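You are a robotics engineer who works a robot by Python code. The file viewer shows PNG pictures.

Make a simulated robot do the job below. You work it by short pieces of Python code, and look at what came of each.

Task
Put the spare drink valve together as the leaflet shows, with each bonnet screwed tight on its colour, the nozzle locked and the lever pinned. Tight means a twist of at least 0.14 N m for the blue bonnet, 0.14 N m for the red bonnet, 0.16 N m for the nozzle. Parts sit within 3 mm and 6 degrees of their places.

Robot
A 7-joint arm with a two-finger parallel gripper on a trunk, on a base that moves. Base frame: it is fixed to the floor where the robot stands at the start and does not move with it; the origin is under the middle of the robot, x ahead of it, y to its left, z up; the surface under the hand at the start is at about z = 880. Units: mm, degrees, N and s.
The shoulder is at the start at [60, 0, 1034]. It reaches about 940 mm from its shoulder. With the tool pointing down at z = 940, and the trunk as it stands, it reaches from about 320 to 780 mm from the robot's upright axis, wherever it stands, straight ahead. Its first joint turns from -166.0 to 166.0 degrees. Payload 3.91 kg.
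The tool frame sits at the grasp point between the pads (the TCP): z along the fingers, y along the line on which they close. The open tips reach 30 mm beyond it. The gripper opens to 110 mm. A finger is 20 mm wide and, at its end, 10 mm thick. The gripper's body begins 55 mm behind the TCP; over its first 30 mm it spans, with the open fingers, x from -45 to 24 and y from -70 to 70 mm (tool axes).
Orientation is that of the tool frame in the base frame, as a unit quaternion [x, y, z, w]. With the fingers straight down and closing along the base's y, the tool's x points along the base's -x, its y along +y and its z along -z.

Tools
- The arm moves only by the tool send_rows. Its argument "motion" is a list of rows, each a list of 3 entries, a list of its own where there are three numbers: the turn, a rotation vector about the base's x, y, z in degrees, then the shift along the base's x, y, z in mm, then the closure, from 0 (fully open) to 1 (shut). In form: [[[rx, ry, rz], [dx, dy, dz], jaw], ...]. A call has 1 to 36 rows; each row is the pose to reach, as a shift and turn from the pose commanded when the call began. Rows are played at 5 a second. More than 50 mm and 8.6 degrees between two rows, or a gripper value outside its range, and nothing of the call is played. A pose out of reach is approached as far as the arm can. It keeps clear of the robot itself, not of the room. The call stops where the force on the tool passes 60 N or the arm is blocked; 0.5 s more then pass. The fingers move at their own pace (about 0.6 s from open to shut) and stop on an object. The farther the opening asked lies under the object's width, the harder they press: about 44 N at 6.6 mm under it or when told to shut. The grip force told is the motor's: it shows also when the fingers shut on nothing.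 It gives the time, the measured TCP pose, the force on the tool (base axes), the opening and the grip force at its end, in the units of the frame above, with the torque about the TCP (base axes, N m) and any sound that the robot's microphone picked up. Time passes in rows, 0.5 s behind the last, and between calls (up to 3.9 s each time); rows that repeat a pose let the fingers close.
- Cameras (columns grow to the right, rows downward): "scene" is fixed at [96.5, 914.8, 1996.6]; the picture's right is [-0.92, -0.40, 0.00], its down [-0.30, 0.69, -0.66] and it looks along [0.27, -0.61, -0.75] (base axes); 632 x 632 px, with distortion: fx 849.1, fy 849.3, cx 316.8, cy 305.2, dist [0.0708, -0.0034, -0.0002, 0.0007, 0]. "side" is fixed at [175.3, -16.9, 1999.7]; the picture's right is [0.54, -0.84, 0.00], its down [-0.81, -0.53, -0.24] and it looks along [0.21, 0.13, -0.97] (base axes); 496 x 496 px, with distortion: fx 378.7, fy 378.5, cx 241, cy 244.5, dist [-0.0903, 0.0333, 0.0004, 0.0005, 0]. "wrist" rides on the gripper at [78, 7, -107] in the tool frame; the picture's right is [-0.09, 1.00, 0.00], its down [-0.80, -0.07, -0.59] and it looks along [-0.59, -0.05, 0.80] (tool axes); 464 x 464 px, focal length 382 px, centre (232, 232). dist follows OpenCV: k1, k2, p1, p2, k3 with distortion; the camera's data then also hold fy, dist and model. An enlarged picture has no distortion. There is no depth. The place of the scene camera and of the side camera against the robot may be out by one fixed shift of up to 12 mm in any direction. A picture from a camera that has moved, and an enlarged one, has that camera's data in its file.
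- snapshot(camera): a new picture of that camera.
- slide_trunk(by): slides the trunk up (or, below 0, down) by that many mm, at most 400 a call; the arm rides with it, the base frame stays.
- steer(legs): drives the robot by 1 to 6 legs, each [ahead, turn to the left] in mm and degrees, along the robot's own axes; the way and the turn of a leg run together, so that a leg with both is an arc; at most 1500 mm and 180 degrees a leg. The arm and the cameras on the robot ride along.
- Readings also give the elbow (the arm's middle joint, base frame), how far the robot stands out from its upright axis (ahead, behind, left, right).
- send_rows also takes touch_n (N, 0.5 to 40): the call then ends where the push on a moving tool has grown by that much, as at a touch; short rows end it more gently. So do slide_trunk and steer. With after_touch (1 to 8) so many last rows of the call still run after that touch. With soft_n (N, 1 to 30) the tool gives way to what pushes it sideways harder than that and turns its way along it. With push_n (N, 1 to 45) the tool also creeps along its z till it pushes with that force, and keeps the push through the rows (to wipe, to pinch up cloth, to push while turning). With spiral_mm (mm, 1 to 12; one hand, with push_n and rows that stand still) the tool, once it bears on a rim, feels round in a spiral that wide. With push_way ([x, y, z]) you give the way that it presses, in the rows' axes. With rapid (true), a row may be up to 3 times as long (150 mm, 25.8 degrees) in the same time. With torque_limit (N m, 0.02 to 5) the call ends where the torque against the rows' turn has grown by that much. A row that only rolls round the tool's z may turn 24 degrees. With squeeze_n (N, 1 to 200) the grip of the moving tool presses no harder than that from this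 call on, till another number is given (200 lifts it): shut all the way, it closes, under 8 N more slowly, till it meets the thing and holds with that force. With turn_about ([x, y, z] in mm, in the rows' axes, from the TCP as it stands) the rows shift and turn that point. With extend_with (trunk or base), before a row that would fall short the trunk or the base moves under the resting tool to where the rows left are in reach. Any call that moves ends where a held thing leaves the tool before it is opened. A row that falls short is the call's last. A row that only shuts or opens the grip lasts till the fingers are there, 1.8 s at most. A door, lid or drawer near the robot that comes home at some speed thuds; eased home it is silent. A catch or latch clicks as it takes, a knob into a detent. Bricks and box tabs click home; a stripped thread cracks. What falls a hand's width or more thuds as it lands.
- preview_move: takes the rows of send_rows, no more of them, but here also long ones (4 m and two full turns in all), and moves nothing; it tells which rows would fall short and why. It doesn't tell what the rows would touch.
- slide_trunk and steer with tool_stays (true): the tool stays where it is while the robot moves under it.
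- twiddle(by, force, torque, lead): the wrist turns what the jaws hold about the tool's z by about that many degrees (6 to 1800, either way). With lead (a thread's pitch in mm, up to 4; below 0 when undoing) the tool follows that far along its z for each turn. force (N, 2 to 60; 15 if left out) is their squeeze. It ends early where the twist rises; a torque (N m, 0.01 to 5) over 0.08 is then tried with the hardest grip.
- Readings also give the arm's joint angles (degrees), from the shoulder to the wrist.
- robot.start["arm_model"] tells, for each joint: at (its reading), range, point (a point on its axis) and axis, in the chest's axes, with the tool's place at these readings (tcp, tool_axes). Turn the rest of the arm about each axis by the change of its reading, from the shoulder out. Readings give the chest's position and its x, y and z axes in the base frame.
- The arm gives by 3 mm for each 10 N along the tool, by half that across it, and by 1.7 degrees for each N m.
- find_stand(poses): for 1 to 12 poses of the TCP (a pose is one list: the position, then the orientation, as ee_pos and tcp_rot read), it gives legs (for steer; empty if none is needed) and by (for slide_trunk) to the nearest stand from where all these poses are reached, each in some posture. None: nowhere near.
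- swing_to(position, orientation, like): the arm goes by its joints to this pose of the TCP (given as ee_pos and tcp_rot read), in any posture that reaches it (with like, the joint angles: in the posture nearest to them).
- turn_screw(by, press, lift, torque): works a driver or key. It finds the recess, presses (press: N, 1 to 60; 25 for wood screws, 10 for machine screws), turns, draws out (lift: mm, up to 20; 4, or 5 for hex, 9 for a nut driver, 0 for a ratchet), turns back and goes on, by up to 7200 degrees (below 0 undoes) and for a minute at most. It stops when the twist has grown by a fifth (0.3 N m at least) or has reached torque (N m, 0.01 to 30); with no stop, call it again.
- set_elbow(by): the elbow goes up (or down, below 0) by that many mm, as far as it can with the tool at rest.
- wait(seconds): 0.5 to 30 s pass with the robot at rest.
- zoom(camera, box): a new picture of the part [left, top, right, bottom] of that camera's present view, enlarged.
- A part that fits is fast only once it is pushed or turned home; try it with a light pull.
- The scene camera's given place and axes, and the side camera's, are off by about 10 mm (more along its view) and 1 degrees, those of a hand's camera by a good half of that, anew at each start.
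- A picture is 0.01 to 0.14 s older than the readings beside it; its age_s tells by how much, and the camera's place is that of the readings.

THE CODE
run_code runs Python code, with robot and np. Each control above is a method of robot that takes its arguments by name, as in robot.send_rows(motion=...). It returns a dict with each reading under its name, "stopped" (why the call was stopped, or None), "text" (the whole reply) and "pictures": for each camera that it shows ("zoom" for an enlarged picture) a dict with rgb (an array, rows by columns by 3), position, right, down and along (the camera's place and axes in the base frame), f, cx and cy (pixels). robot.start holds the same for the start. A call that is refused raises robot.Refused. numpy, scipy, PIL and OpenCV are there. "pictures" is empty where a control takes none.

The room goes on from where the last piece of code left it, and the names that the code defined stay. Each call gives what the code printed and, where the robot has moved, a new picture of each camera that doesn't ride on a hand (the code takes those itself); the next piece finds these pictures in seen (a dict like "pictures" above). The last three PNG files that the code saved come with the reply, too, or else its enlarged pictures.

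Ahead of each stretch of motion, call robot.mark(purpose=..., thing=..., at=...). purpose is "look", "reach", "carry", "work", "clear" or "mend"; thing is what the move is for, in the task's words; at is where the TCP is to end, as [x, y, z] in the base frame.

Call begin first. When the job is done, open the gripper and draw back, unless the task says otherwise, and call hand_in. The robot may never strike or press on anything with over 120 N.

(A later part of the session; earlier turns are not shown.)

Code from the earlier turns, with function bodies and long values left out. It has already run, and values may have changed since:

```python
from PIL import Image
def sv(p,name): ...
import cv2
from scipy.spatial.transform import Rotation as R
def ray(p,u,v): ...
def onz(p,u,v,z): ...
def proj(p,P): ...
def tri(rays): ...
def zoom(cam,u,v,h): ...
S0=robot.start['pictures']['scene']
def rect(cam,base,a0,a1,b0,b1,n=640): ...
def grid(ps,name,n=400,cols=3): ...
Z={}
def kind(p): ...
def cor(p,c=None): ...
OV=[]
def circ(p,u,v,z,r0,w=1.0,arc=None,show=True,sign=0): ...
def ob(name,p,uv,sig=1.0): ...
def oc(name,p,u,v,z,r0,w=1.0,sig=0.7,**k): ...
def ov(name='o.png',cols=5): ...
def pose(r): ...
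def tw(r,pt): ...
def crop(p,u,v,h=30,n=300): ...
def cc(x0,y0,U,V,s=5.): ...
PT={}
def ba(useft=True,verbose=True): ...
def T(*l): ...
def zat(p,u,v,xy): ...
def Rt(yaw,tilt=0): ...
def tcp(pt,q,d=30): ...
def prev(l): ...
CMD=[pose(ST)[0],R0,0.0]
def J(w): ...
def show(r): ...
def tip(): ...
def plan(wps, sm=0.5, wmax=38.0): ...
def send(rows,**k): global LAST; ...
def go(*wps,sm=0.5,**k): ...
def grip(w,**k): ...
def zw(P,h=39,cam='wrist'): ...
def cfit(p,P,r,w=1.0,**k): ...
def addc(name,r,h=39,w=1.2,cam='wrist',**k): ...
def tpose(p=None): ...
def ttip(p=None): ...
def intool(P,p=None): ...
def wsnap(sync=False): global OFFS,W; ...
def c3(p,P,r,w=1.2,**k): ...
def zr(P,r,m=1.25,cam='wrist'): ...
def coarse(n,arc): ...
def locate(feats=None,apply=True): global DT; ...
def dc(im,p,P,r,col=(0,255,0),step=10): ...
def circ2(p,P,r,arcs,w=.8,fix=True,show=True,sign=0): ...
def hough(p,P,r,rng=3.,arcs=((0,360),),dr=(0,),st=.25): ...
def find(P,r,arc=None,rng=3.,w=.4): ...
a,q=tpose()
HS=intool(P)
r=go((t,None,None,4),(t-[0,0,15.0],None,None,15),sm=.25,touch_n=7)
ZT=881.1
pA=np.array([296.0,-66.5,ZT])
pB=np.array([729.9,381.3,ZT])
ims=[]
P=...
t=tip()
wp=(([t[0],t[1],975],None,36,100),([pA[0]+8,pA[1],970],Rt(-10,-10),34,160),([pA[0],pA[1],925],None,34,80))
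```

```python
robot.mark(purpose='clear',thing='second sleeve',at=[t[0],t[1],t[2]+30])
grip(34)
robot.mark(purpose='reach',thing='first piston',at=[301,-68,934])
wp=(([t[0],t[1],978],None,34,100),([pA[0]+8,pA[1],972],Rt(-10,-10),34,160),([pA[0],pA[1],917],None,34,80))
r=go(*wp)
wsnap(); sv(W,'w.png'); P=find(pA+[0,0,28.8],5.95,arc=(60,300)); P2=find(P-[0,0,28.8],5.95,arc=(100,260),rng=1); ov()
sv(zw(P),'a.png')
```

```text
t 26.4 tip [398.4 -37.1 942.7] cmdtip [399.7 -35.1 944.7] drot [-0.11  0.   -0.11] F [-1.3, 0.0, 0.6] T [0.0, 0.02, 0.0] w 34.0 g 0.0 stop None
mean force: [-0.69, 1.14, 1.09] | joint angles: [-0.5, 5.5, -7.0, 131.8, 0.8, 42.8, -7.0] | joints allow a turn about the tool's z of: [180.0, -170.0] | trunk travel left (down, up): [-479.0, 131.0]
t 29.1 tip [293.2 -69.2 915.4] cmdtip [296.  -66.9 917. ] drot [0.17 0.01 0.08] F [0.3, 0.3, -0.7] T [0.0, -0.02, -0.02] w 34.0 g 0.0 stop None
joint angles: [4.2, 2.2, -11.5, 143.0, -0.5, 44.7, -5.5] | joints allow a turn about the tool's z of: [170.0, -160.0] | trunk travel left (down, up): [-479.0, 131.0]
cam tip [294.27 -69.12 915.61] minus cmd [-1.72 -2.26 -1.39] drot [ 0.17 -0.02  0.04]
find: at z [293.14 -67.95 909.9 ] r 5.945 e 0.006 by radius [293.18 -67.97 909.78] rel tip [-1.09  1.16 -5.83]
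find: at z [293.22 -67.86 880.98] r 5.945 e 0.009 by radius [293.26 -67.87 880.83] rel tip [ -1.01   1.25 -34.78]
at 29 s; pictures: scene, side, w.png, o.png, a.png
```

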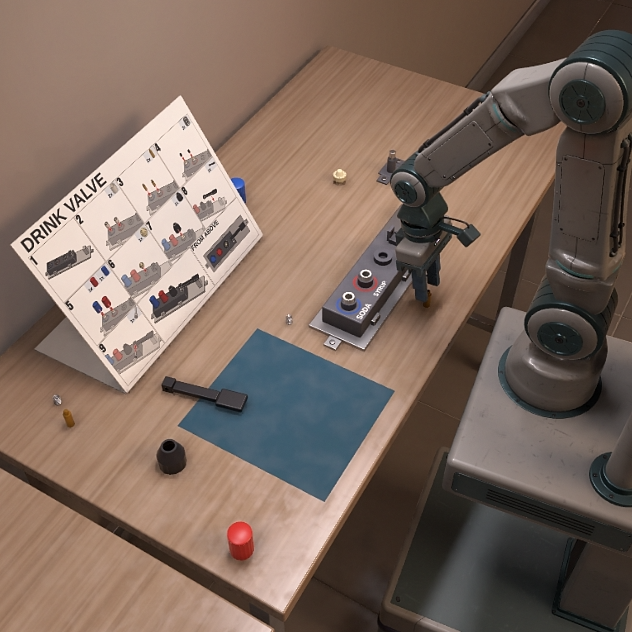

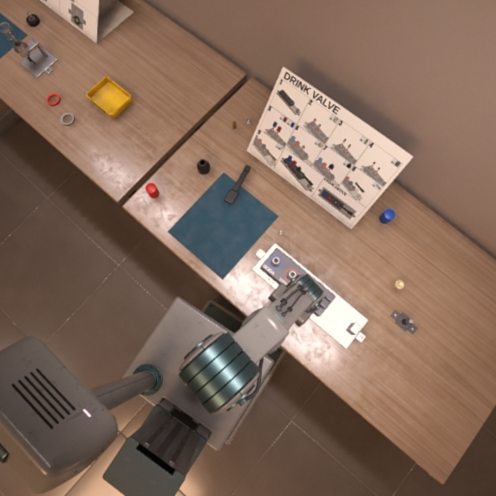

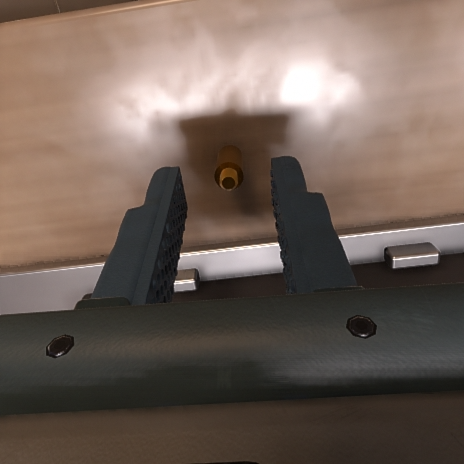

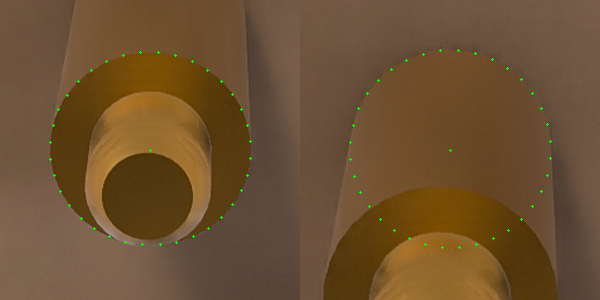

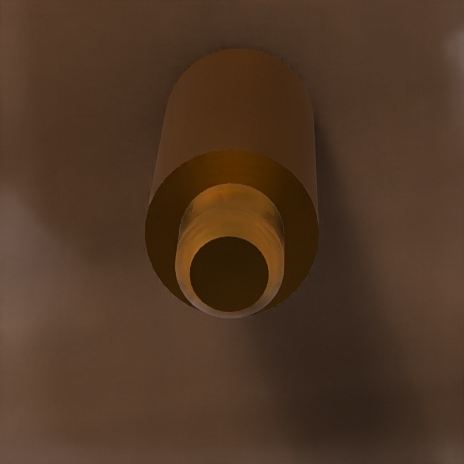

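```python
def gy(): return CMD[1].apply([0,.35,0])
t=tip()+(P-ttip())+[0,0,-6]-gy()
r=go((t+[0,0,6],None,None,25),(t,None,None,30),sm=.25)
r=grip(0,squeeze_n=20)
wsnap(); P=find(ttip()+gy()+[0,0,6],5.95,arc=(100,260),rng=1.5); HS=intool(P); print(HS)
def piston():
    a,q=tpose(); P=a+q.apply(HS); P=find(P,5.95,arc=(100,260),rng=1); print('top',P+DT,intool(P))
    c2,r2,e2=circ2(zr(P-[0,0,28.8],8),P-[0,0,28.8],5.95,[(100,260)]); 
    ps=zw(c2+DT,25,'scene'); c1,_=hough(ps,c2+DT,5.95,2,[(30,190)])
    c1,r1,e1=circ2(ps,c1,5.95,[(30,190)],.5); 
    X,e=tri([r1,(r2[0]+DT,r2[1])]); print('bottom',c2+DT,'tri',X,e); return X
for n,m in (('sb','pb'),('sr','pr')):
    uv,c,rr,e=cfit(zw(PT[m]+[0,0,8],30,'scene'),[*PT[m][:2],949.82],9.45); PT[n]=c; print(n,c,rr,e)
if 9<r['gripper_width']<13:
    b=PT['sr']; t=tip()
    robot.mark(purpose='carry',thing='first piston',at=[b[0]+5,b[1],981])
    b=b-(P-ttip())
    r=go(([t[0],t[1],975],None,None,140),([t[0]+30,t[1]+10,998],Rt(-8,-10),None,160),([b[0],b[1],998],Rt(-3,-10),None,160),([b[0],b[1],979],None,None,60))
    wsnap(); sv(W,'w.png')
    locate()
    Pb=piston(); print(PT['sr']-Pb); ov()
```

```text
t 30.2 tip [293.  -67.9 902.9] cmdtip [294.8 -66.1 905.2] drot [0.17 0.01 0.08] F [0.1, 0.0, 0.8] T [-0.01, 0.01, 0.03] w 34.0 g 0.1 stop None
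joint angles: [4.3, 4.0, -11.5, 143.9, -0.1, 42.0, -5.9] | joints allow a turn about the tool's z of: [180.0, -170.0] | trunk travel left (down, up): [-479.0, 131.0]
t 31.8 tip [293.  -67.5 902.9] cmdtip [294.8 -66.1 905.2] drot [0.17 0.01 0.08] F [0.3, 0.1, 0.9] T [0.03, 0.01, -0.02] w 10.8 g 18.8 stop None
mean force: [0.21, 0.01, 0.27] | joint angles: [4.3, 4.0, -11.4, 143.9, -0.1, 42.0, -5.8] | joints allow a turn about the tool's z of: [180.0, -170.0] | trunk travel left (down, up): [-479.0, 131.0]
cam tip [293.57 -67.55 902.86] minus cmd [-1.27 -1.5  -2.31] drot [ 0.17 -0.08  0.23]
find: at z [293.53 -67.21 908.86] r 5.976 e 0.010 by radius [293.33 -67.14 909.46] rel tip [-0.24  0.41  6.6 ]
[ 1.444  0.387 23.553]
sb [408.26   23.981 949.82 ] 9.465853002309863 0.0027827918627565396
sr [400.235 -35.673 949.82 ] 9.45377051119732 0.015195447959255079
t 34.4 tip [397.8 -36.3 978.1] cmdtip [400.5 -36.1 979. ] drot [-0.03 -0.13  0.01] F [-0.8, -1.4, -0.9] T [-0.04, -0.02, -0.04] w 10.8 g 18.4 stop None
joint angles: [-0.1, 7.6, -6.5, 122.6, 0.4, 59.7, -3.7] | joints allow a turn about the tool's z of: [180.0, -170.0] | trunk travel left (down, up): [-479.0, 131.0]
cam tip [399.17 -37.03 977.22] minus cmd [-1.31 -0.94 -1.78] drot [ 0.04 -0.1   0.14]
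rb [-1.04 -1.32  0.  ] r 20.677 e 0.016 t by radius [0.7  1.03 1.14]
rr [-1.07 -0.92  0.  ] r 20.629 e 0.018 t by radius [0.66 1.   1.59]
DT [0.7  0.99 1.29] [0.04, 0.04] true tip [399.87 -36.03 978.51] minus cmd [-0.61  0.05 -0.49]
find: at z [398.87 -36.63 983.82] r 5.934 e 0.009 by radius [399.   -36.66 983.44] rel tip [-0.17  0.37  6.22]
top [399.701 -35.663 984.728] [ 1.254  0.365 23.906]
bottom [399.679 -35.788 955.928] tri [400.04  -35.801 955.767] [0.3, 0.3]
[ 0.194  0.128 -5.947]
at 34 s; pictures: scene, side, w.png, o.png
```

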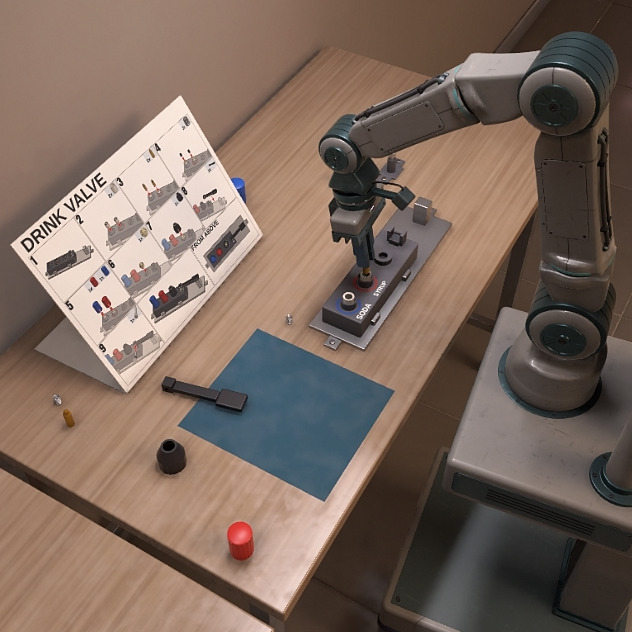

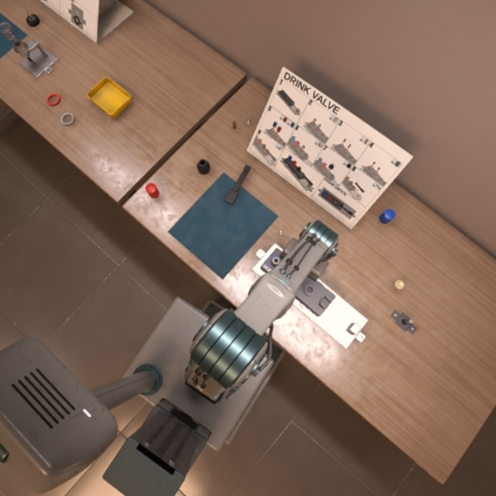

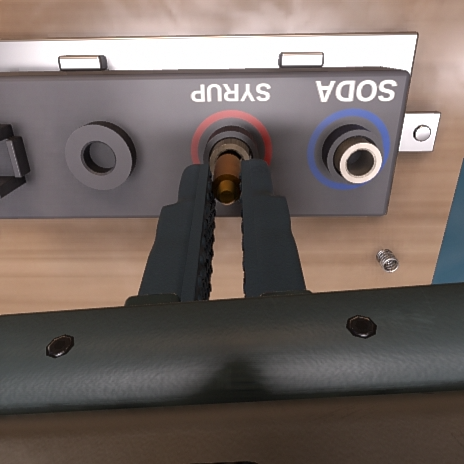

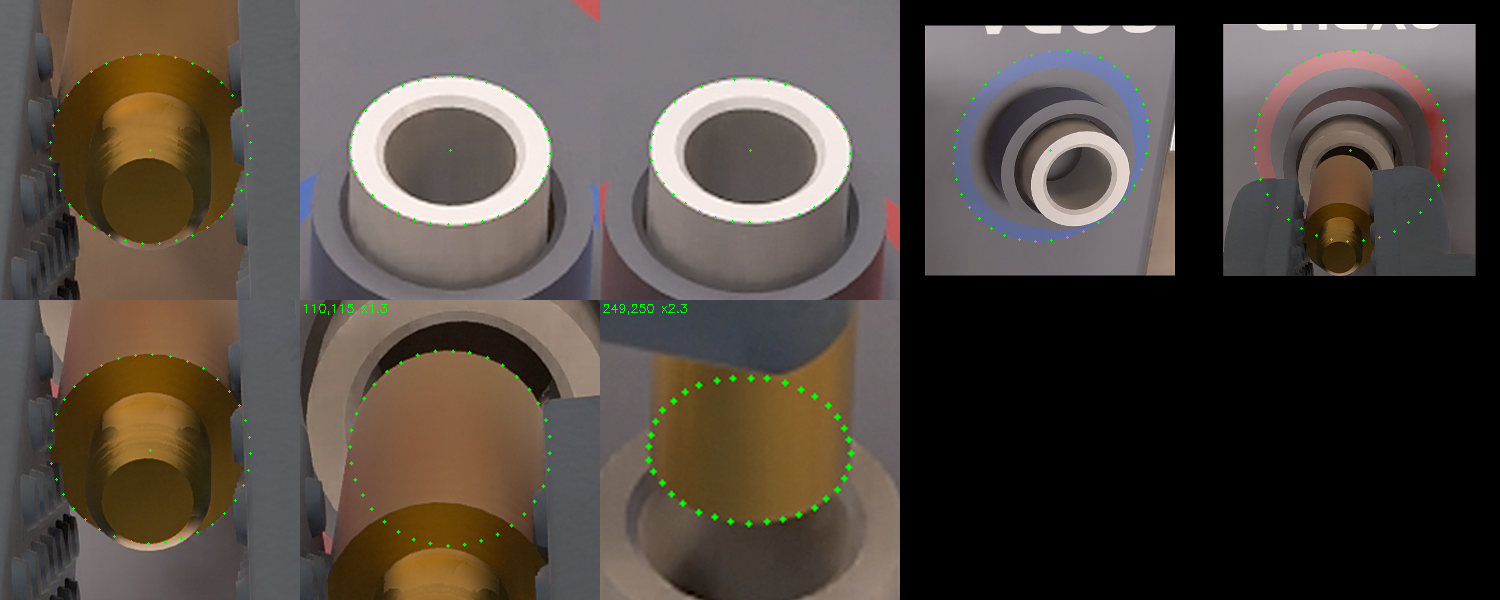

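```python
def retri(n,r0=9.45,arcs=[(100,260)]):
    c2,r2,e2=circ2(zr(PT[n]-DT,12),PT[n]-DT,r0,arcs); o=cor(S0)['position']; d=PT[n]-o; d/=np.linalg.norm(d)
    X,e=tri([(o,d),(r2[0]+DT,r2[1])]); print(n,c2+DT,e2,X,e); return X
Xr=retri('sr'); Xb=retri('sb',arcs=[(0,360)]); OV.clear()
d=Xr-Pb; print(d)
if np.hypot(d[0],d[1])<1.5:
    PT['sr']=Xr; PT['sb']=Xb
    t=tip()+[d[0],d[1],-2]
    r=go((t,None,None,10),(t-[0,0,Pb[2]-2-928.7],None,None,20),sm=.25,touch_n=7)
    wsnap(); sv(zw(PT['pr'],90),'a.png'); locate(apply=False); a,q=tpose(); print(find(a+q.apply(HS),5.95,arc=(100,260),rng=1.5)+DT); OV.clear()
```

```text
sr [400.076 -35.302 949.82 ] 0.017160263832104228 [400.034 -35.277 950.236] [0.07, 0.07]
sb [408.32   24.501 949.82 ] 0.04065904235367057 [408.143  24.368 950.28 ] [0.02, 0.02]
[-0.007  0.524 -5.531]
t 36.4 tip [397.3 -36.6 951.4] cmdtip [399.9 -35.5 951.4] drot [-0.03 -0.13  0.01] F [-0.5, -0.5, 0.4] T [-0.03, 0.01, 0.0] w 10.8 g 18.1 stop None
joint angles: [0.0, 10.2, -6.4, 124.5, 0.7, 55.3, -4.0] | joints allow a turn about the tool's z of: [180.0, -170.0] | trunk travel left (down, up): [-479.0, 131.0]
cam tip [397.74 -36.84 951.38] minus cmd [-2.13 -1.33 -0.07] drot [ 0.05 -0.05  0.11]
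rb [-3.16 -1.13  0.  ] r 20.685 e 0.016 t by radius [2.86 0.86 0.92]
rr [-3.2  -0.73  0.  ] r 20.636 e 0.019 t by radius [2.82 0.8  1.32]
DT [2.83 0.8  1.11] [0.04, 0.04] true tip [400.57 -36.04 952.49] minus cmd [ 0.71 -0.53  1.05]
find: at z [397.48 -36.47 957.98] r 5.945 e 0.007 by radius [397.52 -36.48 957.85] rel tip [-0.22  0.36  6.48]
[400.356 -35.686 958.966]
at 36 s; pictures: scene, side, a.png
```

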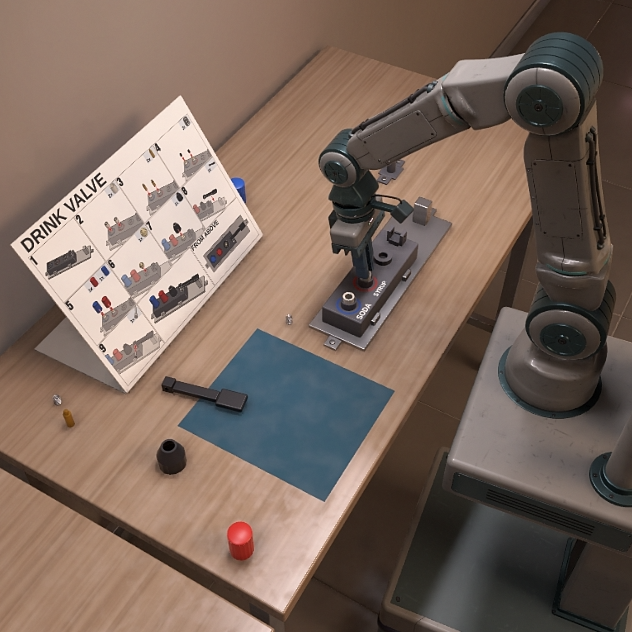

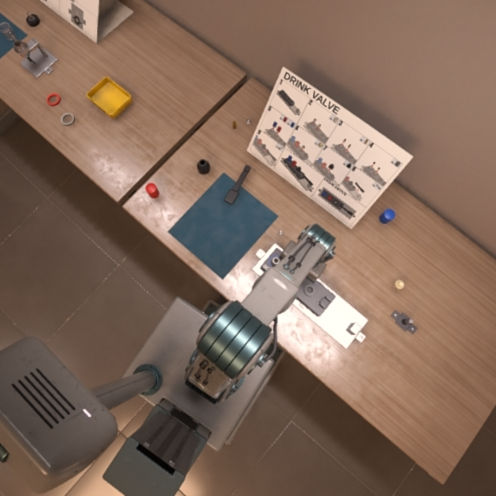

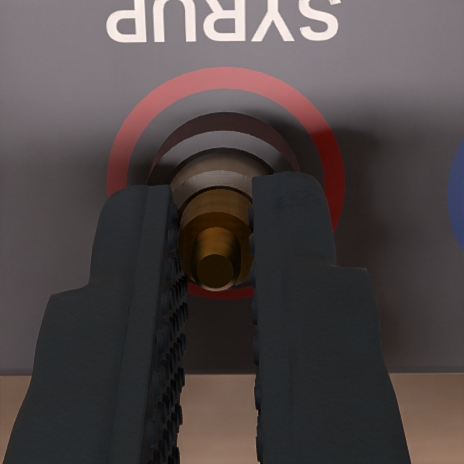

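```python
def ontool(p,u,v,a,q,axis,val):
    o,d=ray(cor(p),u,v); o=q.inv().apply(o-a); d=q.inv().apply(d); return (o+d*(val-o[axis])/d[axis]).round(1)
a=np.array([570.5,-176,943.]); q=Rt(-22); p=Z['t']
im=(255*(p['rgb']/255.)**.7).astype('u1')
def box(im,p,a,q,lo,hi,col=(0,255,0)):
    import itertools
    V=np.array(list(itertools.product(*zip(lo,hi)))); uv=proj(cor(p),a+q.apply(V))
    for i in range(8):
        for j in range(i):
            if bin(i^j).count('1')==1: cv2.line(im,tuple(uv[i].round().astype(int)),tuple(uv[j].round().astype(int)),col,1)
for y in (58,62,66,70): print(y,ontool(p,139,187,a,q,1,y),ontool(p,243,255,a,q,1,y),ontool(p,244,303,a,q,1,y))
box(im,p,a,q,(-24,-62,-74),(24,62,-55))
a2,q2=tpose(); a2=a2+DT; p2=zw(a2+q2.apply([0,0,-100]),110,'scene'); im2=(255*(p2['rgb']/255.)**.7).astype('u1')
box(im2,p2,a2,q2,(-24,-62,-105),(24,62,-55)); box(im2,p2,a2,q2,(-50,-22,-110),(-24,22,-62),(255,255,0)); box(im2,p2,a2,q2,(-45,-45,-250),(45,45,-105),(255,0,0)); box(im2,p2,a2,q2,(65,-12,-145),(112,30,-98),(0,255,255))
Image.fromarray(np.hstack([im,im2])).save('a.png')
```

```text
58 [-20.9  58.  -76.8] [ 25.1  58.  -77. ] [ 24.8  58.  -57.6]
62 [-16.3  62.  -81.8] [ 29.5  62.  -82.1] [ 29.2  62.  -62.8]
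66 [-11.8  66.  -86.9] [ 33.8  66.  -87.1] [ 33.5  66.  -67.9]
70 [ -7.2  70.  -91.9] [ 38.1  70.  -92.2] [ 37.8  70.  -73. ]
at 36 s; pictures: a.png
```

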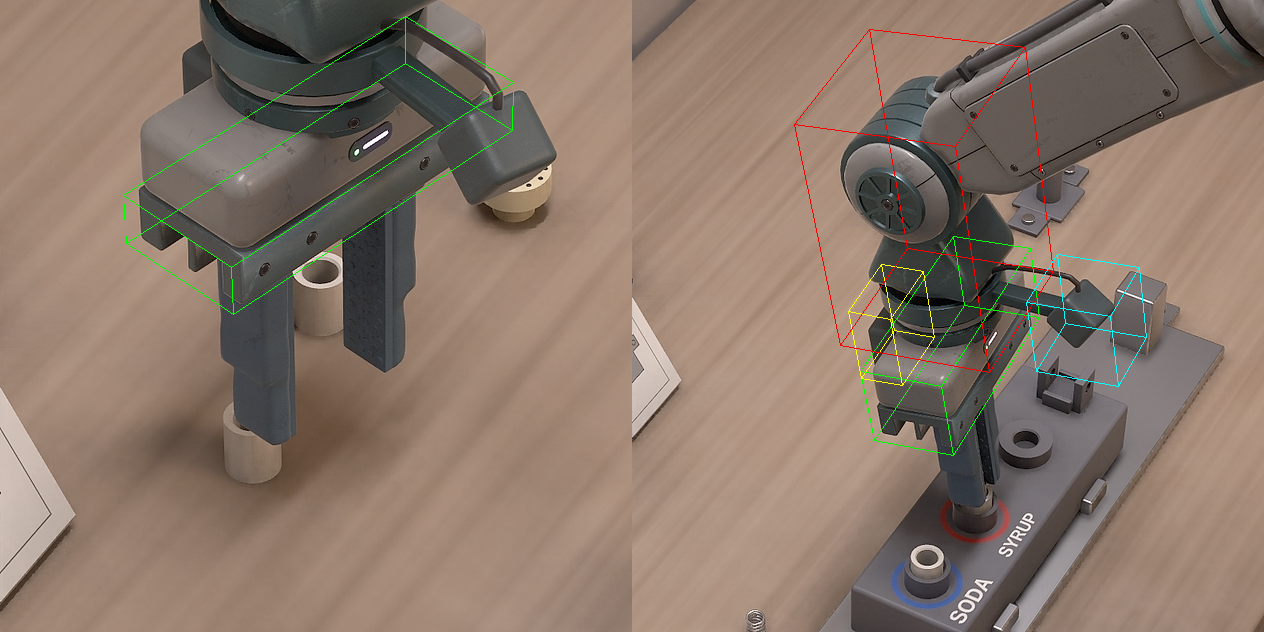

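```python
L0,L1,L3=PT['L0'],PT['L1'],PT['L3']
LP=np.array([L3+(L0-L3)*a+(L1-L0)*b for a in np.linspace(0,1,60) for b in np.linspace(0,1,42)])
BOX=[((-24,-58,-105),(24,58,-55)),((-46,-32,-110),(-24,32,-60)),((-42,-42,-245),(42,42,-105)),((65,-12,-145),(105,28,-98)),((-11,-38,-55),(11,38,30))]
def clear(tp,q,pts=LP):
    X=q.inv().apply(pts-tcp(tp,q)); return min(np.linalg.norm(np.maximum(0,np.maximum(np.array(lo)-X,X-np.array(hi))),axis=1).min() for lo,hi in BOX)
def wr(tp,q): return np.linalg.norm(tcp(tp,q,235)-[59,0,1035])
for nm,tp in (('pis',[730,381,904]),('spr',[773,354,888])):
    print(nm)
    for y in (-50,-40,-30,-20,-10,0,10,20):
        print(y,' '.join('t%d:%3.0f/%3.0f'%(t_,clear(tp,Rt(y,t_)),wr(tp,Rt(y,t_))) for t_ in (10,15,20,25,30,35,40,45)))
```

```text
pis
-50 t10: 48/772 t15: 52/769 t20: 52/766 t25: 53/764 t30: 53/763 t35: 53/761 t40: 53/761 t45: 54/760
-40 t10: 46/765 t15: 51/759 t20: 51/753 t25: 51/747 t30: 51/742 t35: 51/738 t40: 51/734 t45: 51/731
-30 t10: 42/758 t15: 49/749 t20: 50/740 t25: 51/731 t30: 51/723 t35: 51/716 t40: 51/709 t45: 51/703
-20 t10: 35/753 t15: 41/740 t20: 46/728 t25: 50/716 t30: 50/705 t35: 50/695 t40: 50/685 t45: 51/677
-10 t10: 31/747 t15: 34/732 t20: 38/717 t25: 43/703 t30: 48/689 t35: 49/676 t40: 49/664 t45: 49/653
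0 t10: 30/743 t15: 31/726 t20: 33/709 t25: 35/692 t30: 39/676 t35: 42/661 t40: 45/646 t45: 45/633
10 t10: 29/740 t15: 29/721 t20: 30/702 t25: 30/684 t30: 31/666 t35: 33/649 t40: 35/633 t45: 38/619
20 t10: 25/738 t15: 25/718 t20: 25/698 t25: 25/679 t30: 25/660 t35: 25/642 t40: 26/625 t45: 27/609
spr
-50 t10: 16/793 t15: 22/789 t20: 28/785 t25: 34/782 t30: 41/780 t35: 47/778 t40: 52/776 t45: 55/775
-40 t10: 13/786 t15: 16/779 t20: 20/772 t25: 25/765 t30: 30/760 t35: 36/754 t40: 41/750 t45: 46/746
-30 t10: 10/780 t15: 12/769 t20: 15/759 t25: 17/749 t30: 21/741 t35: 25/732 t40: 29/725 t45: 33/719
-20 t10:  8/774 t15: 10/760 t20: 11/747 t25: 12/735 t30: 13/723 t35: 15/712 t40: 18/702 t45: 22/693
-10 t10:  7/769 t15:  7/753 t20:  8/737 t25:  8/722 t30:  8/708 t35:  8/695 t40:  9/682 t45: 10/671
0 t10:  2/765 t15:  2/747 t20:  1/730 t25:  1/712 t30:  1/696 t35:  0/680 t40:  0/666 t45:  0/653
10 t10:  0/763 t15:  0/743 t20:  0/724 t25:  0/705 t30:  0/687 t35:  0/670 t40:  0/654 t45:  0/640
20 t10:  0/761 t15:  0/741 t20:  0/721 t25:  0/701 t30:  0/683 t35:  0/665 t40:  0/648 t45:  0/632
at 36 s; pictures: none, as the robot has not moved
```

```python
def check(rows):
    cl=[];wd=[]
    for rv,d,j in rows:
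        q=R.from_rotvec(np.radians(rv))*CMD[1]; tp=CMD[0]+d+q.apply([0,0,30]); cl.append(clear(tp,q)); wd.append(wr(tp,q))
    print('rows',len(rows),'leaflet',round(min(cl)),'at',int(np.argmin(cl)),'wrist',round(min(wd)),round(max(wd))); return min(cl)
pB=np.array([730.3,380.8,ZT]); t=tip()
wp=(([t[0],t[1],1005],None,34,110),([560,300,1010],Rt(10,8),34,230),([700,381,970],Rt(10,17),34,210),([pB[0],pB[1],945],None,34,120),([pB[0],pB[1],921],None,34,70))
if check(plan(wp))>20:
    robot.mark(purpose='clear',thing='first piston',at=list(CMD[0]))
    grip(34)
    robot.mark(purpose='reach',thing='second piston',at=list(tcp(pB+[0,0,23],Rt(10,17))))
    r=go(*wp)
    wsnap(); sv(W,'w.png'); P=find(pB+[0,0,28.8],5.95,arc=(60,300),rng=6); P2=find(P-[0,0,28.8],5.95,arc=(100,260),rng=1); ov()
```

```text
rows 21 leaflet 33 at 20 wrist 413 718
t 37.0 tip [398.9 -36.  949.9] cmdtip [399.9 -35.5 951.4] drot [-0.03 -0.13  0.01] F [-0.3, -0.4, -0.4] T [0.0, 0.0, 0.0] w 33.3 g 0.0 stop None
mean force: [0.06, 0.5, 0.7] | joint angles: [0.0, 10.3, -6.4, 124.5, 0.8, 55.1, -4.0] | joints allow a turn about the tool's z of: [180.0, -170.0] | trunk travel left (down, up): [-479.0, 131.0]
t 41.6 tip [729.4 378.7 920.6] cmdtip [730.3 380.8 921. ] drot [-0.1   0.26 -0.15] F [-0.7, 0.5, 0.0] T [0.0, 0.0, -0.03] w 33.3 g 0.0 stop None
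joint angles: [-30.0, 62.4, 4.3, 39.0, -11.1, 63.3, 25.2] | joints allow a turn about the tool's z of: [160.0, -210.0] | trunk travel left (down, up): [-479.0, 131.0]
cam tip [729.1  378.91 921.42] minus cmd [-1.2  -1.89  0.42] drot [ 0.    0.29 -0.11]
find: at z [732.69 382.06 909.9 ] r 6.008 e 0.008 by radius [731.61 381.94 911.03] rel tip [  2.51   3.03 -10.39]
find: at z [731.56 382.01 882.23] r 5.883 e 0.008 by radius [732.82 382.17 880.57] rel tip [  3.72   3.26 -40.85]
at 42 s; pictures: scene, side, w.png, o.png
```

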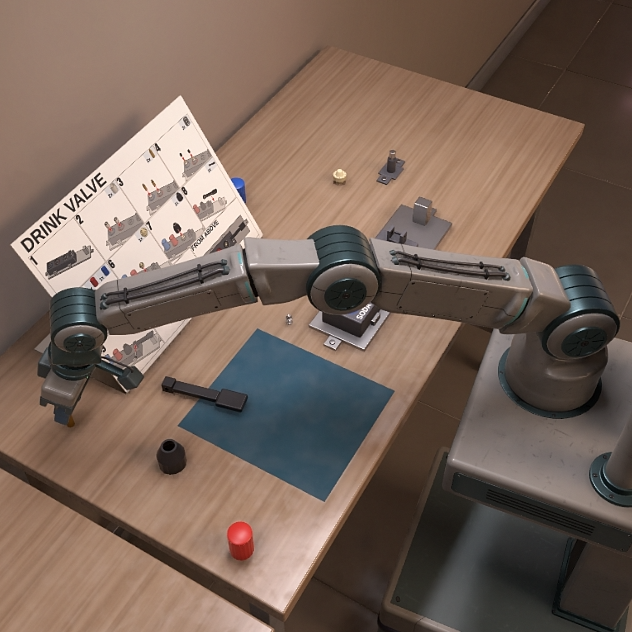

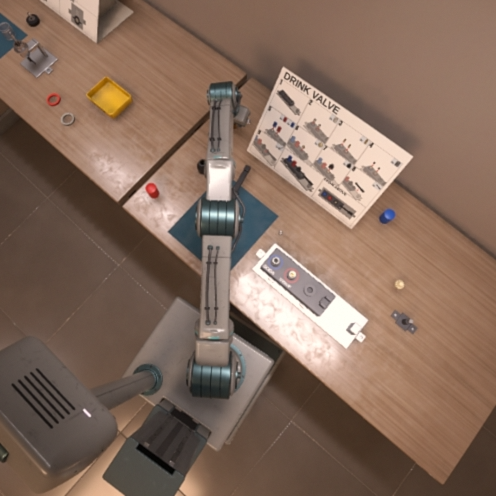

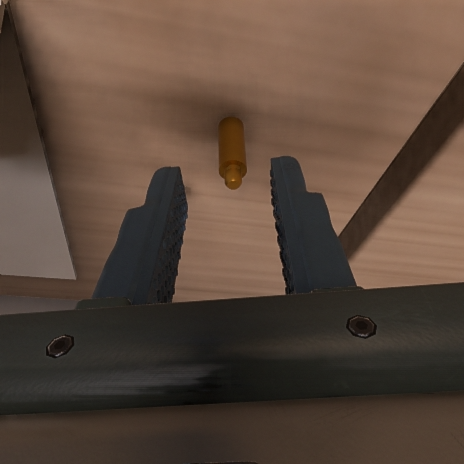

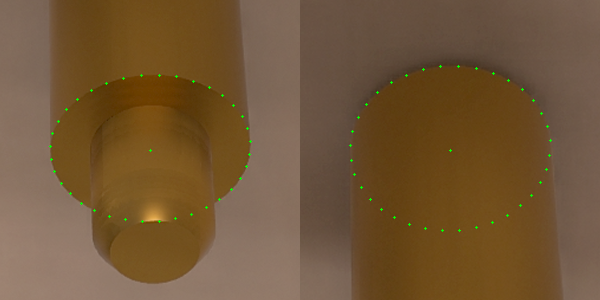

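```python
t=tip()+[3.3,3.1,-11.1-5.3]-gy()
r=go((t+[0,0,9],None,None,25),(t,None,None,30),sm=.25)
r=grip(0,squeeze_n=20)
wsnap(); P=find(ttip()+gy()+[0,0,5.3],5.95,arc=(100,260),rng=2); HS=intool(P); print(HS)
if 9<r['gripper_width']<13:
    q=Rt(0,17); b=PT['sb']-q.apply(HS-[0,0,30]); t=tip()
    wp=(([t[0],t[1],945],None,None,120),([690,378,975],None,None,200),([560,290,1005],Rt(8,17),None,230),([b[0],b[1],1003],q,None,220),([b[0],b[1],981],None,None,60))
    check(plan(wp))
    robot.mark(purpose='carry',thing='second piston',at=list(tcp([b[0],b[1],952],q)))
    r=go(*wp)
    wsnap(); sv(W,'w.png')
    locate()
    Pb=piston(); Xb=retri('sb'); print(PT['sb']-Pb,Xb-Pb); ov()
```

```text
t 43.0 tip [732.7 380.8 903.6] cmdtip [733.7 383.6 904.6] drot [-0.1   0.26 -0.15] F [0.3, -0.5, 0.6] T [0.01, -0.02, 0.01] w 33.3 g 0.1 stop None
joint angles: [-30.1, 64.2, 4.2, 38.0, -11.1, 62.4, 25.4] | joints allow a turn about the tool's z of: [160.0, -210.0] | trunk travel left (down, up): [-479.0, 131.0]
t 44.8 tip [731.4 381.7 902. ] cmdtip [733.7 383.6 904.6] drot [ 0.04 -0.09 -0.13] F [-0.1, -0.2, 1.6] T [0.01, -0.01, 0.02] w 10.5 g 21.8 stop None
mean force: [0.3, -0.07, 0.11] | joint angles: [-30.2, 63.8, 4.0, 38.9, -11.2, 61.6, 25.6] | joints allow a turn about the tool's z of: [160.0, -210.0] | trunk travel left (down, up): [-479.0, 131.0]
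cam tip [731.99 382.2  903.06] minus cmd [-1.67 -1.35 -1.54] drot [ 0.11 -0.07 -0.16]
find: at z [732.42 382.52 908.36] r 6.003 e 0.014 by radius [731.45 382.43 909.24] rel tip [-0.54  0.23  6.19]
[-1.347  0.324 23.941]
rows 18 leaflet 32 at 0 wrist 330 720
t 48.7 tip [406.9  21.8 979.8] cmdtip [408.6  24.  981. ] drot [-0.02  0.09  0.11] F [1.5, -0.3, 0.3] T [-0.01, 0.03, -0.01] w 10.5 g 21.3 stop None
joint angles: [-14.1, -6.2, -9.0, 139.3, -4.7, 30.1, 8.6] | joints allow a turn about the tool's z of: [170.0, -190.0] | trunk travel left (down, up): [-479.0, 131.0]
cam tip [407.71  23.36 978.72] minus cmd [-0.92 -0.68 -2.28] drot [-0.02  0.14  0.14]
rb [-1.25  0.77  0.  ] r 20.569 e 0.019 t by radius [ 0.04 -0.69  1.76]
rr [-1.22  1.48  0.  ] r 20.526 e 0.017 t by radius [-0.12 -0.61  2.09]
DT [-0.02 -0.69  1.89] [0.03, 0.03] true tip [407.69  22.67 980.61] minus cmd [-0.94 -1.37 -0.39]
find: at z [407.29  23.69 984.91] r 5.981 e 0.014 by radius [406.73  23.73 985.43] rel tip [-0.98  0.37  6.71]
top [406.705  23.046 987.314] [-1.006  0.373 23.298]
bottom [406.87   23.084 958.514] tri [407.806  23.013 957.411] [0.0, 0.0]
sb [408.231  24.372 950.28 ] 0.05561525381791288 [408.152  24.388 950.336] [0.03, 0.03]
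[ 0.337  1.354 -7.131] [ 0.346  1.375 -7.075]
at 49 s; pictures: scene, side, w.png, o.png
```

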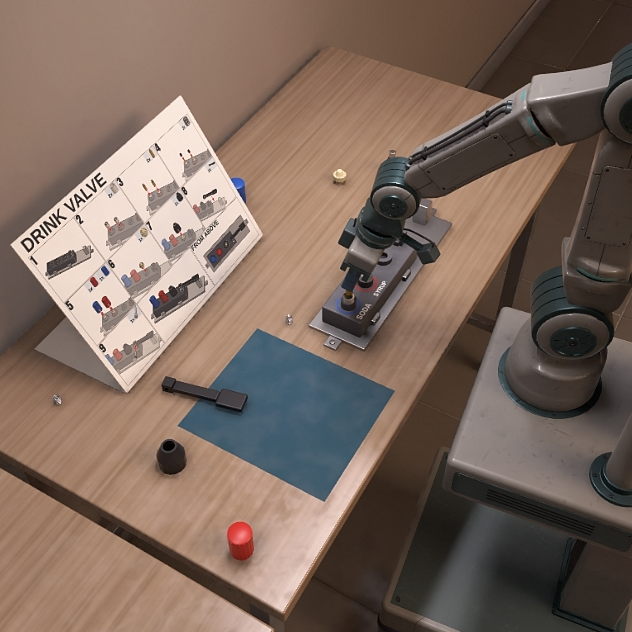

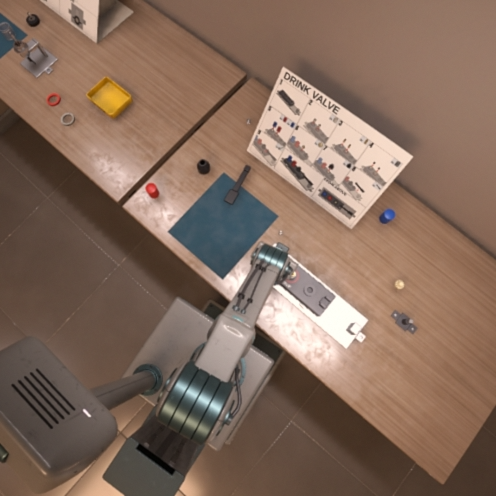

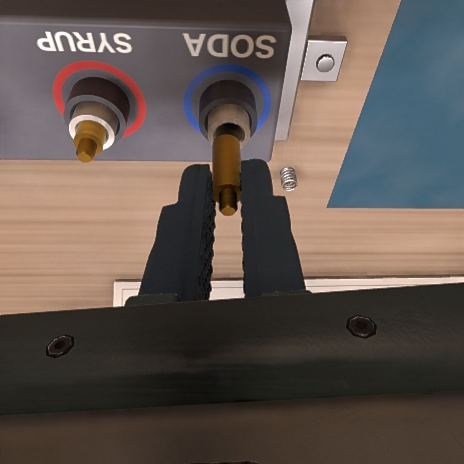

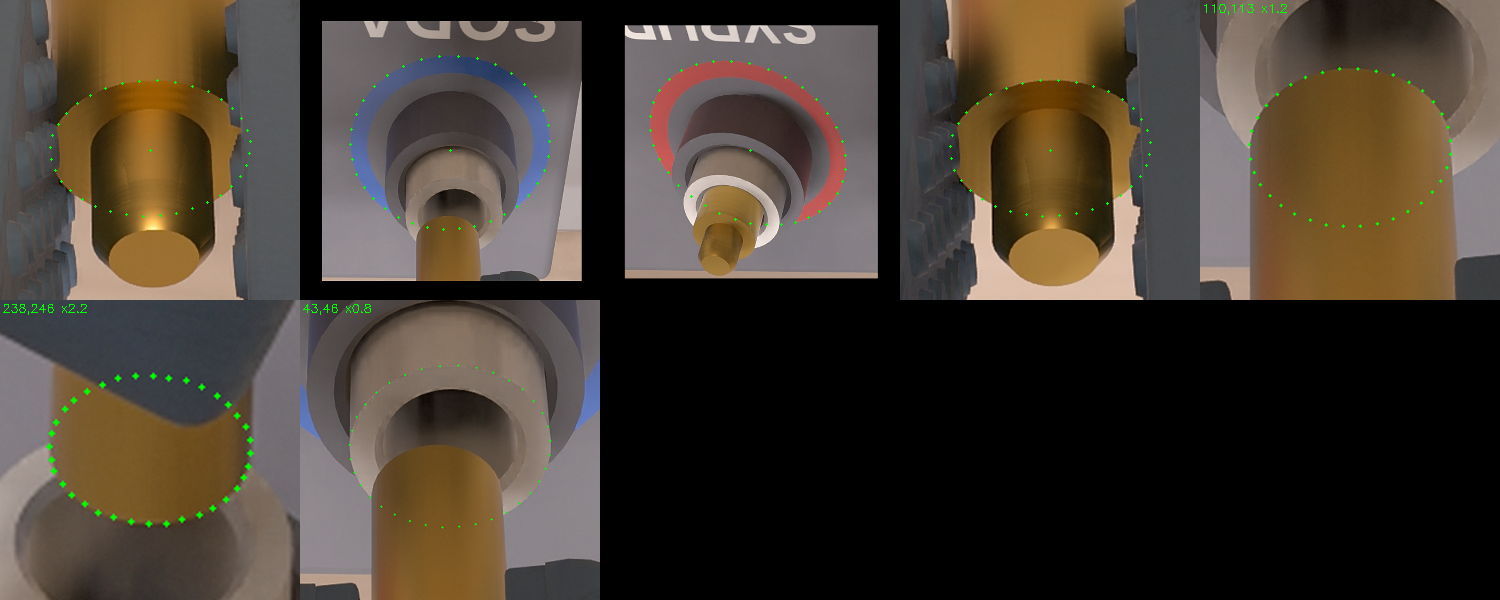

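```python
d=Xb-Pb
t=tip()+[d[0],d[1],-2.5]
r=go((t,None,None,10),(t-[0,0,Pb[2]-2.5-928.8],None,None,20),sm=.25,touch_n=7)
wsnap(); sv(zw(PT['pb']+[0,0,15],90),'a.png'); locate(apply=False); a,q=tpose(); print(find(a+q.apply(HS),5.95,arc=(100,260),rng=1.5)+DT); OV.clear()
sA=np.array([502.15,61.1,ZT]); sv(zw(sA+[0,0,7]-DT),'b.png')
```

```text
t 51.1 tip [405.7  23.7 952.5] cmdtip [408.  24. 952.] drot [-0.02  0.09  0.11] F [-0.6, 0.0, 0.1] T [-0.01, -0.04, -0.01] w 10.5 g 21.8 stop None
joint angles: [-14.0, -2.8, -9.0, 141.5, -4.4, 24.5, 8.6] | joints allow a turn about the tool's z of: [160.0, -180.0] | trunk travel left (down, up): [-479.0, 131.0]
cam tip [406.35  23.42 953.16] minus cmd [-1.68 -0.63  1.16] drot [-0.05  0.12  0.21]
rb [-2.   -0.48  0.  ] r 20.707 e 0.017 t by radius [1.51 0.52 0.59]
rr [-1.96 -0.19  0.  ] r 20.672 e 0.016 t by radius [1.34 0.61 0.81]
DT [1.46 0.52 0.64] [0.0, 0.0] true tip [407.81  23.94 953.81] minus cmd [-0.22 -0.11  1.81]
find: at z [405.93  23.76 959.35] r 5.977 e 0.016 by radius [405.44  23.79 959.8 ] rel tip [-0.91  0.38  6.64]
[406.906  24.318 960.444]
at 51 s; pictures: scene, side, a.png, b.png
```

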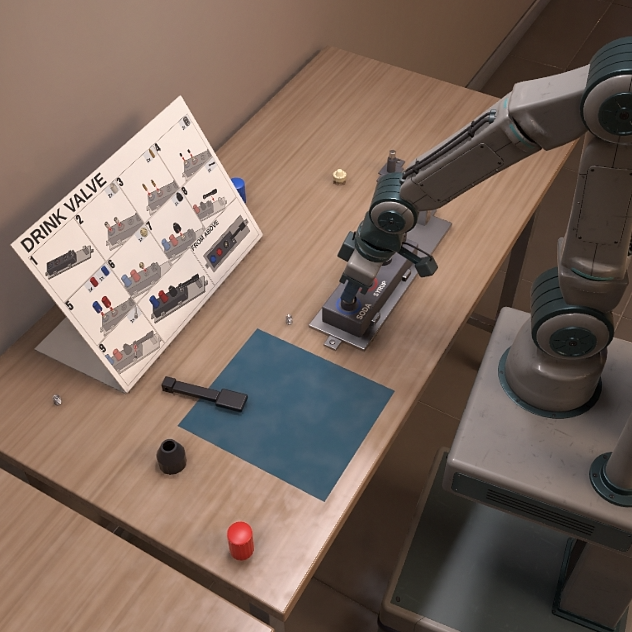

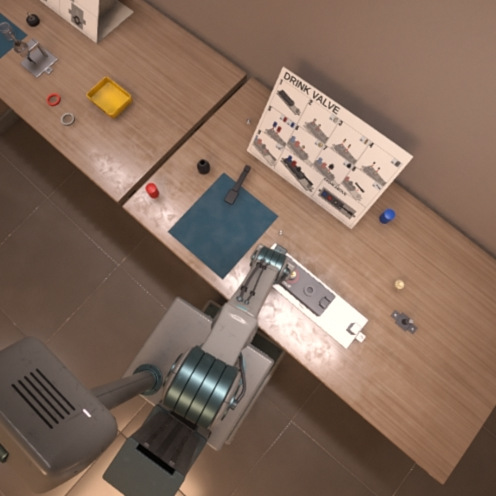

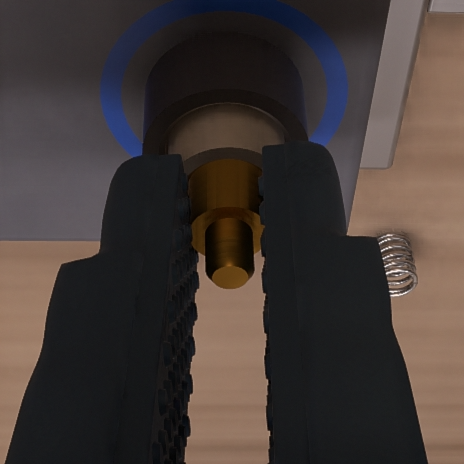

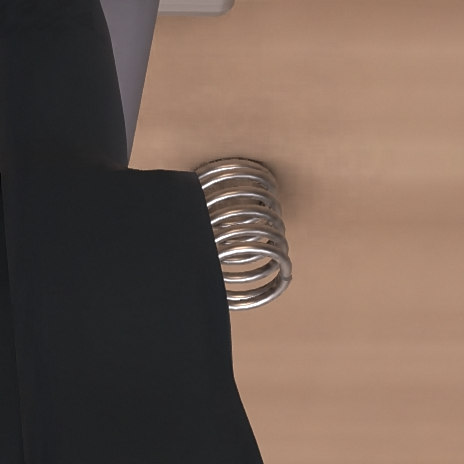

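```python
t=tip()
robot.mark(purpose='clear',thing='second piston',at=list(CMD[0]))
grip(32)
robot.mark(purpose='reach',thing='first spring',at=[502,61,915])
r=go(([t[0],t[1],990],None,32,100),([sA[0]-8,sA[1],975],Rt(0,0),32,160),([sA[0],sA[1],940],None,32,130),([sA[0],sA[1],899],None,32,80))
wsnap(); sv(W,'w.png'); 
p=zw(sA+[0,0,7]); im=p['rgb'].copy(); dc(im,p,sA,5.7); dc(im,p,sA+[0,0,13.5],5.7); sv(dict(rgb=im),'a.png')
for n,m in (('nb','pb'),('nr','pr')):
    ps=zw(PT[m]+[0,0,18],25,'scene'); c,r1=hough(ps,[*PT[m][:2],966.3],2.75,2); uv,c,rr,e=cfit(ps,c,2.75,.4); PT[n]=c; print(n,c,rr,e)
ov()
```

```text
t 51.7 tip [405.6  23.7 952.3] cmdtip [408.  24. 952.] drot [-0.    0.09 -0.  ] F [-0.3, -0.8, 0.6] T [-0.04, 0.06, 0.01] w 31.4 g 0.1 stop None
mean force: [-0.32, -0.15, 0.64] | joint angles: [-14.0, -2.8, -9.0, 141.6, -4.5, 24.4, 8.6] | joints allow a turn about the tool's z of: [160.0, -180.0] | trunk travel left (down, up): [-479.0, 131.0]
t 54.4 tip [500.3  61.5 896.9] cmdtip [502.1  61.1 899. ] drot [0.   0.11 0.11] F [-0.2, -0.2, -0.1] T [0.0, 0.0, 0.0] w 31.4 g 0.2 stop None
joint angles: [-15.0, 23.4, -8.6, 115.0, 5.1, 42.2, 3.2] | joints allow a turn about the tool's z of: [220.0, -230.0] | trunk travel left (down, up): [-479.0, 131.0]
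cam tip [502.5   61.46 898.15] minus cmd [ 0.35  0.36 -0.85] drot [-0.    0.26  0.19]
nb [408.06   23.747 966.3  ] 2.596317550044911 0.012051884230005836
nr [399.955 -35.119 966.3  ] 2.5953944938890032 0.016407313456555585
at 54 s; pictures: scene, side, w.png, a.png, o.png
```

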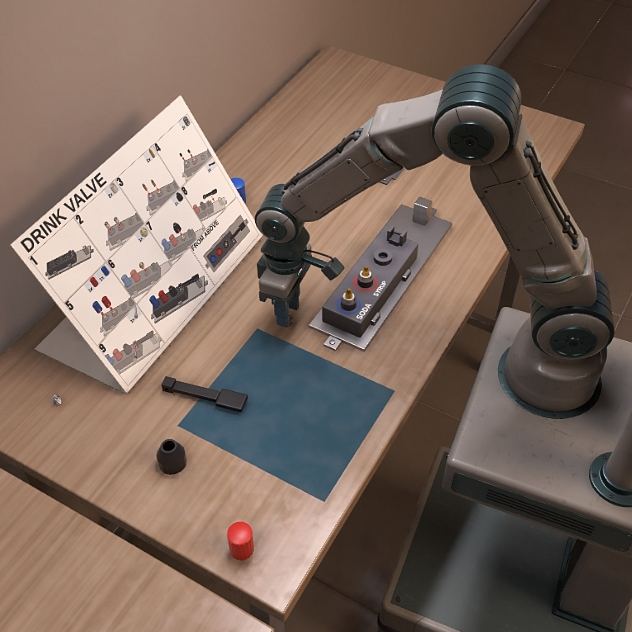

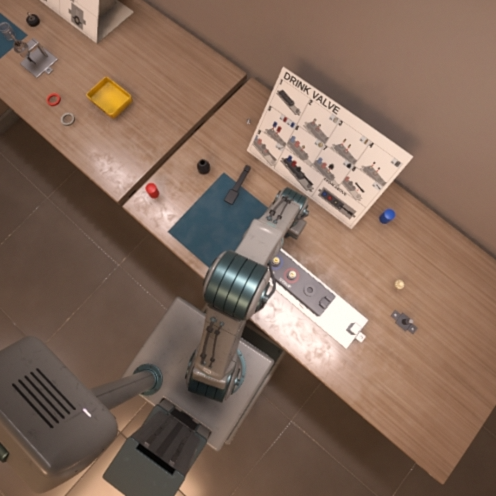

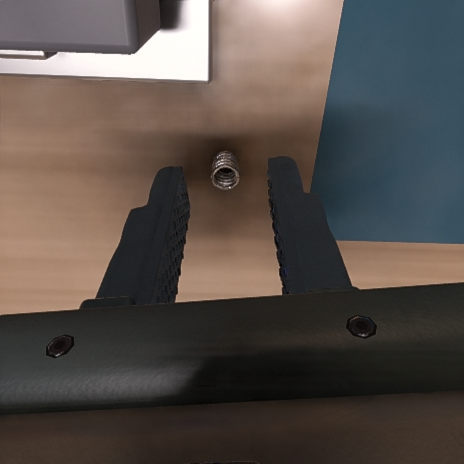

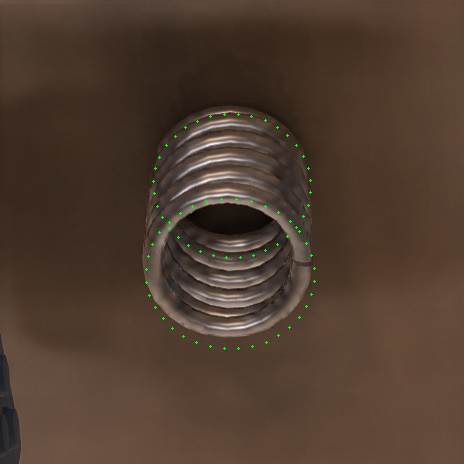

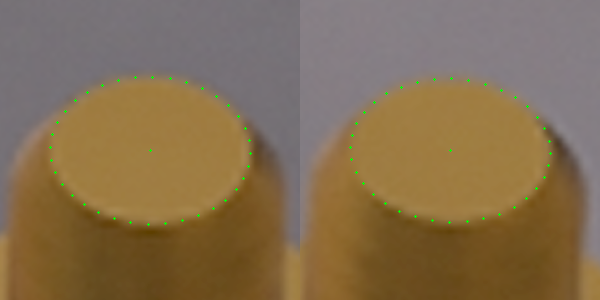

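```python
t=tip()+[-1.1,-0.9,-12.7]
r=go((t+[0,0,8],None,None,25),(t,None,None,30),sm=.25)
r=grip(0,squeeze_n=12)
wsnap(); P=find(ttip()+gy()+[0,0,9],5.7,rng=2); HS=intool(P); print(HS); sv(zw(P),'a.png')
if 8<r['gripper_width']<13:
    q=Rt(0,0); b=PT['nr']-q.apply([0,.35,0]); t=tip()
    wp=(([t[0],t[1],960],None,None,140),([480,40,1000],None,None,180),([b[0],b[1],998],q,None,180),([b[0],b[1],978],None,None,50))
    robot.mark(purpose='carry',thing='first spring',at=[b[0],b[1],992])
    r=go(*wp)
    wsnap(); locate(); OV.clear()
    a,q=tpose(); P=find(a+q.apply(HS),5.7,rng=1); print(P+DT)
    ps=zw(PT['nr']+[0,0,8],25,'scene'); pw=zw(P-[0,0,10],45)
    i1=(255*(ps['rgb']/255.)**.7).astype('u1'); i2=(255*(pw['rgb']/255.)**.7).astype('u1')
    for dz in (0,-12.8): dc(i1,ps,P+DT+[0,0,dz],5.7); dc(i2,pw,P+[0,0,dz],5.7)
    dc(i2,pw,PT['nr']-DT,2.6,(255,0,0))
    grid([i1,i2],'b.png',632,2)
```

```text
t 55.5 tip [499.5  60.6 885.3] cmdtip [501.   60.2 886.3] drot [0.   0.11 0.11] F [0.3, -0.1, 0.1] T [0.03, 0.01, 0.01] w 31.4 g 0.1 stop None
joint angles: [-14.8, 24.6, -8.3, 115.8, 5.4, 40.2, 2.9] | joints allow a turn about the tool's z of: [220.0, -230.0] | trunk travel left (down, up): [-479.0, 131.0]
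t 57.7 tip [501.1  61.2 884.6] cmdtip [501.   60.2 886.3] drot [0.   0.11 0.11] F [0.5, 1.6, -0.4] T [0.01, 0.0, -0.01] w 11.3 g 15.8 stop None
mean force: [0.15, -0.14, -0.15] | joint angles: [-14.8, 24.6, -8.4, 115.7, 5.4, 40.3, 3.0] | joints allow a turn about the tool's z of: [220.0, -230.0] | trunk travel left (down, up): [-479.0, 131.0]
cam tip [501.23  61.73 883.66] minus cmd [ 0.18  1.53 -2.64] drot [-0.02  0.33  0.13]
find: at z [501.53  62.17 892.66] r 5.281 e 0.032 by radius [507.32  61.53 882.78] rel tip [ 6.09 -0.21 -0.88]
[-6.092 -0.219 30.848]
t 60.4 tip [399.1 -35.5 976. ] cmdtip [400.  -35.5 978. ] drot [-0.    0.11  0.11] F [-0.1, -0.6, 0.2] T [0.03, -0.04, -0.01] w 11.3 g 16.4 stop None
joint angles: [-8.1, 2.1, -14.4, 128.8, 0.7, 49.3, -6.8] | joints allow a turn about the tool's z of: [180.0, -160.0] | trunk travel left (down, up): [-479.0, 131.0]
cam tip [399.5  -34.89 977.28] minus cmd [-0.45  0.58 -0.72] drot [-0.02  0.09  0.12]
rb [-1.93 -0.55  0.  ] r 20.706 e 0.018 t by radius [1.57 0.33 0.82]
rr [-1.9  -0.22  0.  ] r 20.654 e 0.019 t by radius [1.39 0.28 1.29]
DT [1.48 0.27 1.05] [0.01, 0.01] true tip [400.99 -34.62 978.33] minus cmd [1.03 0.85 0.33]
find: at z [405.13 -35.18 976.43] r 5.577 e 0.050 by radius [406.86 -35.38 973.48] rel tip [ 7.36 -0.49 -3.81]
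[408.344 -35.108 974.523]
at 60 s; pictures: scene, side, a.png, b.png
```

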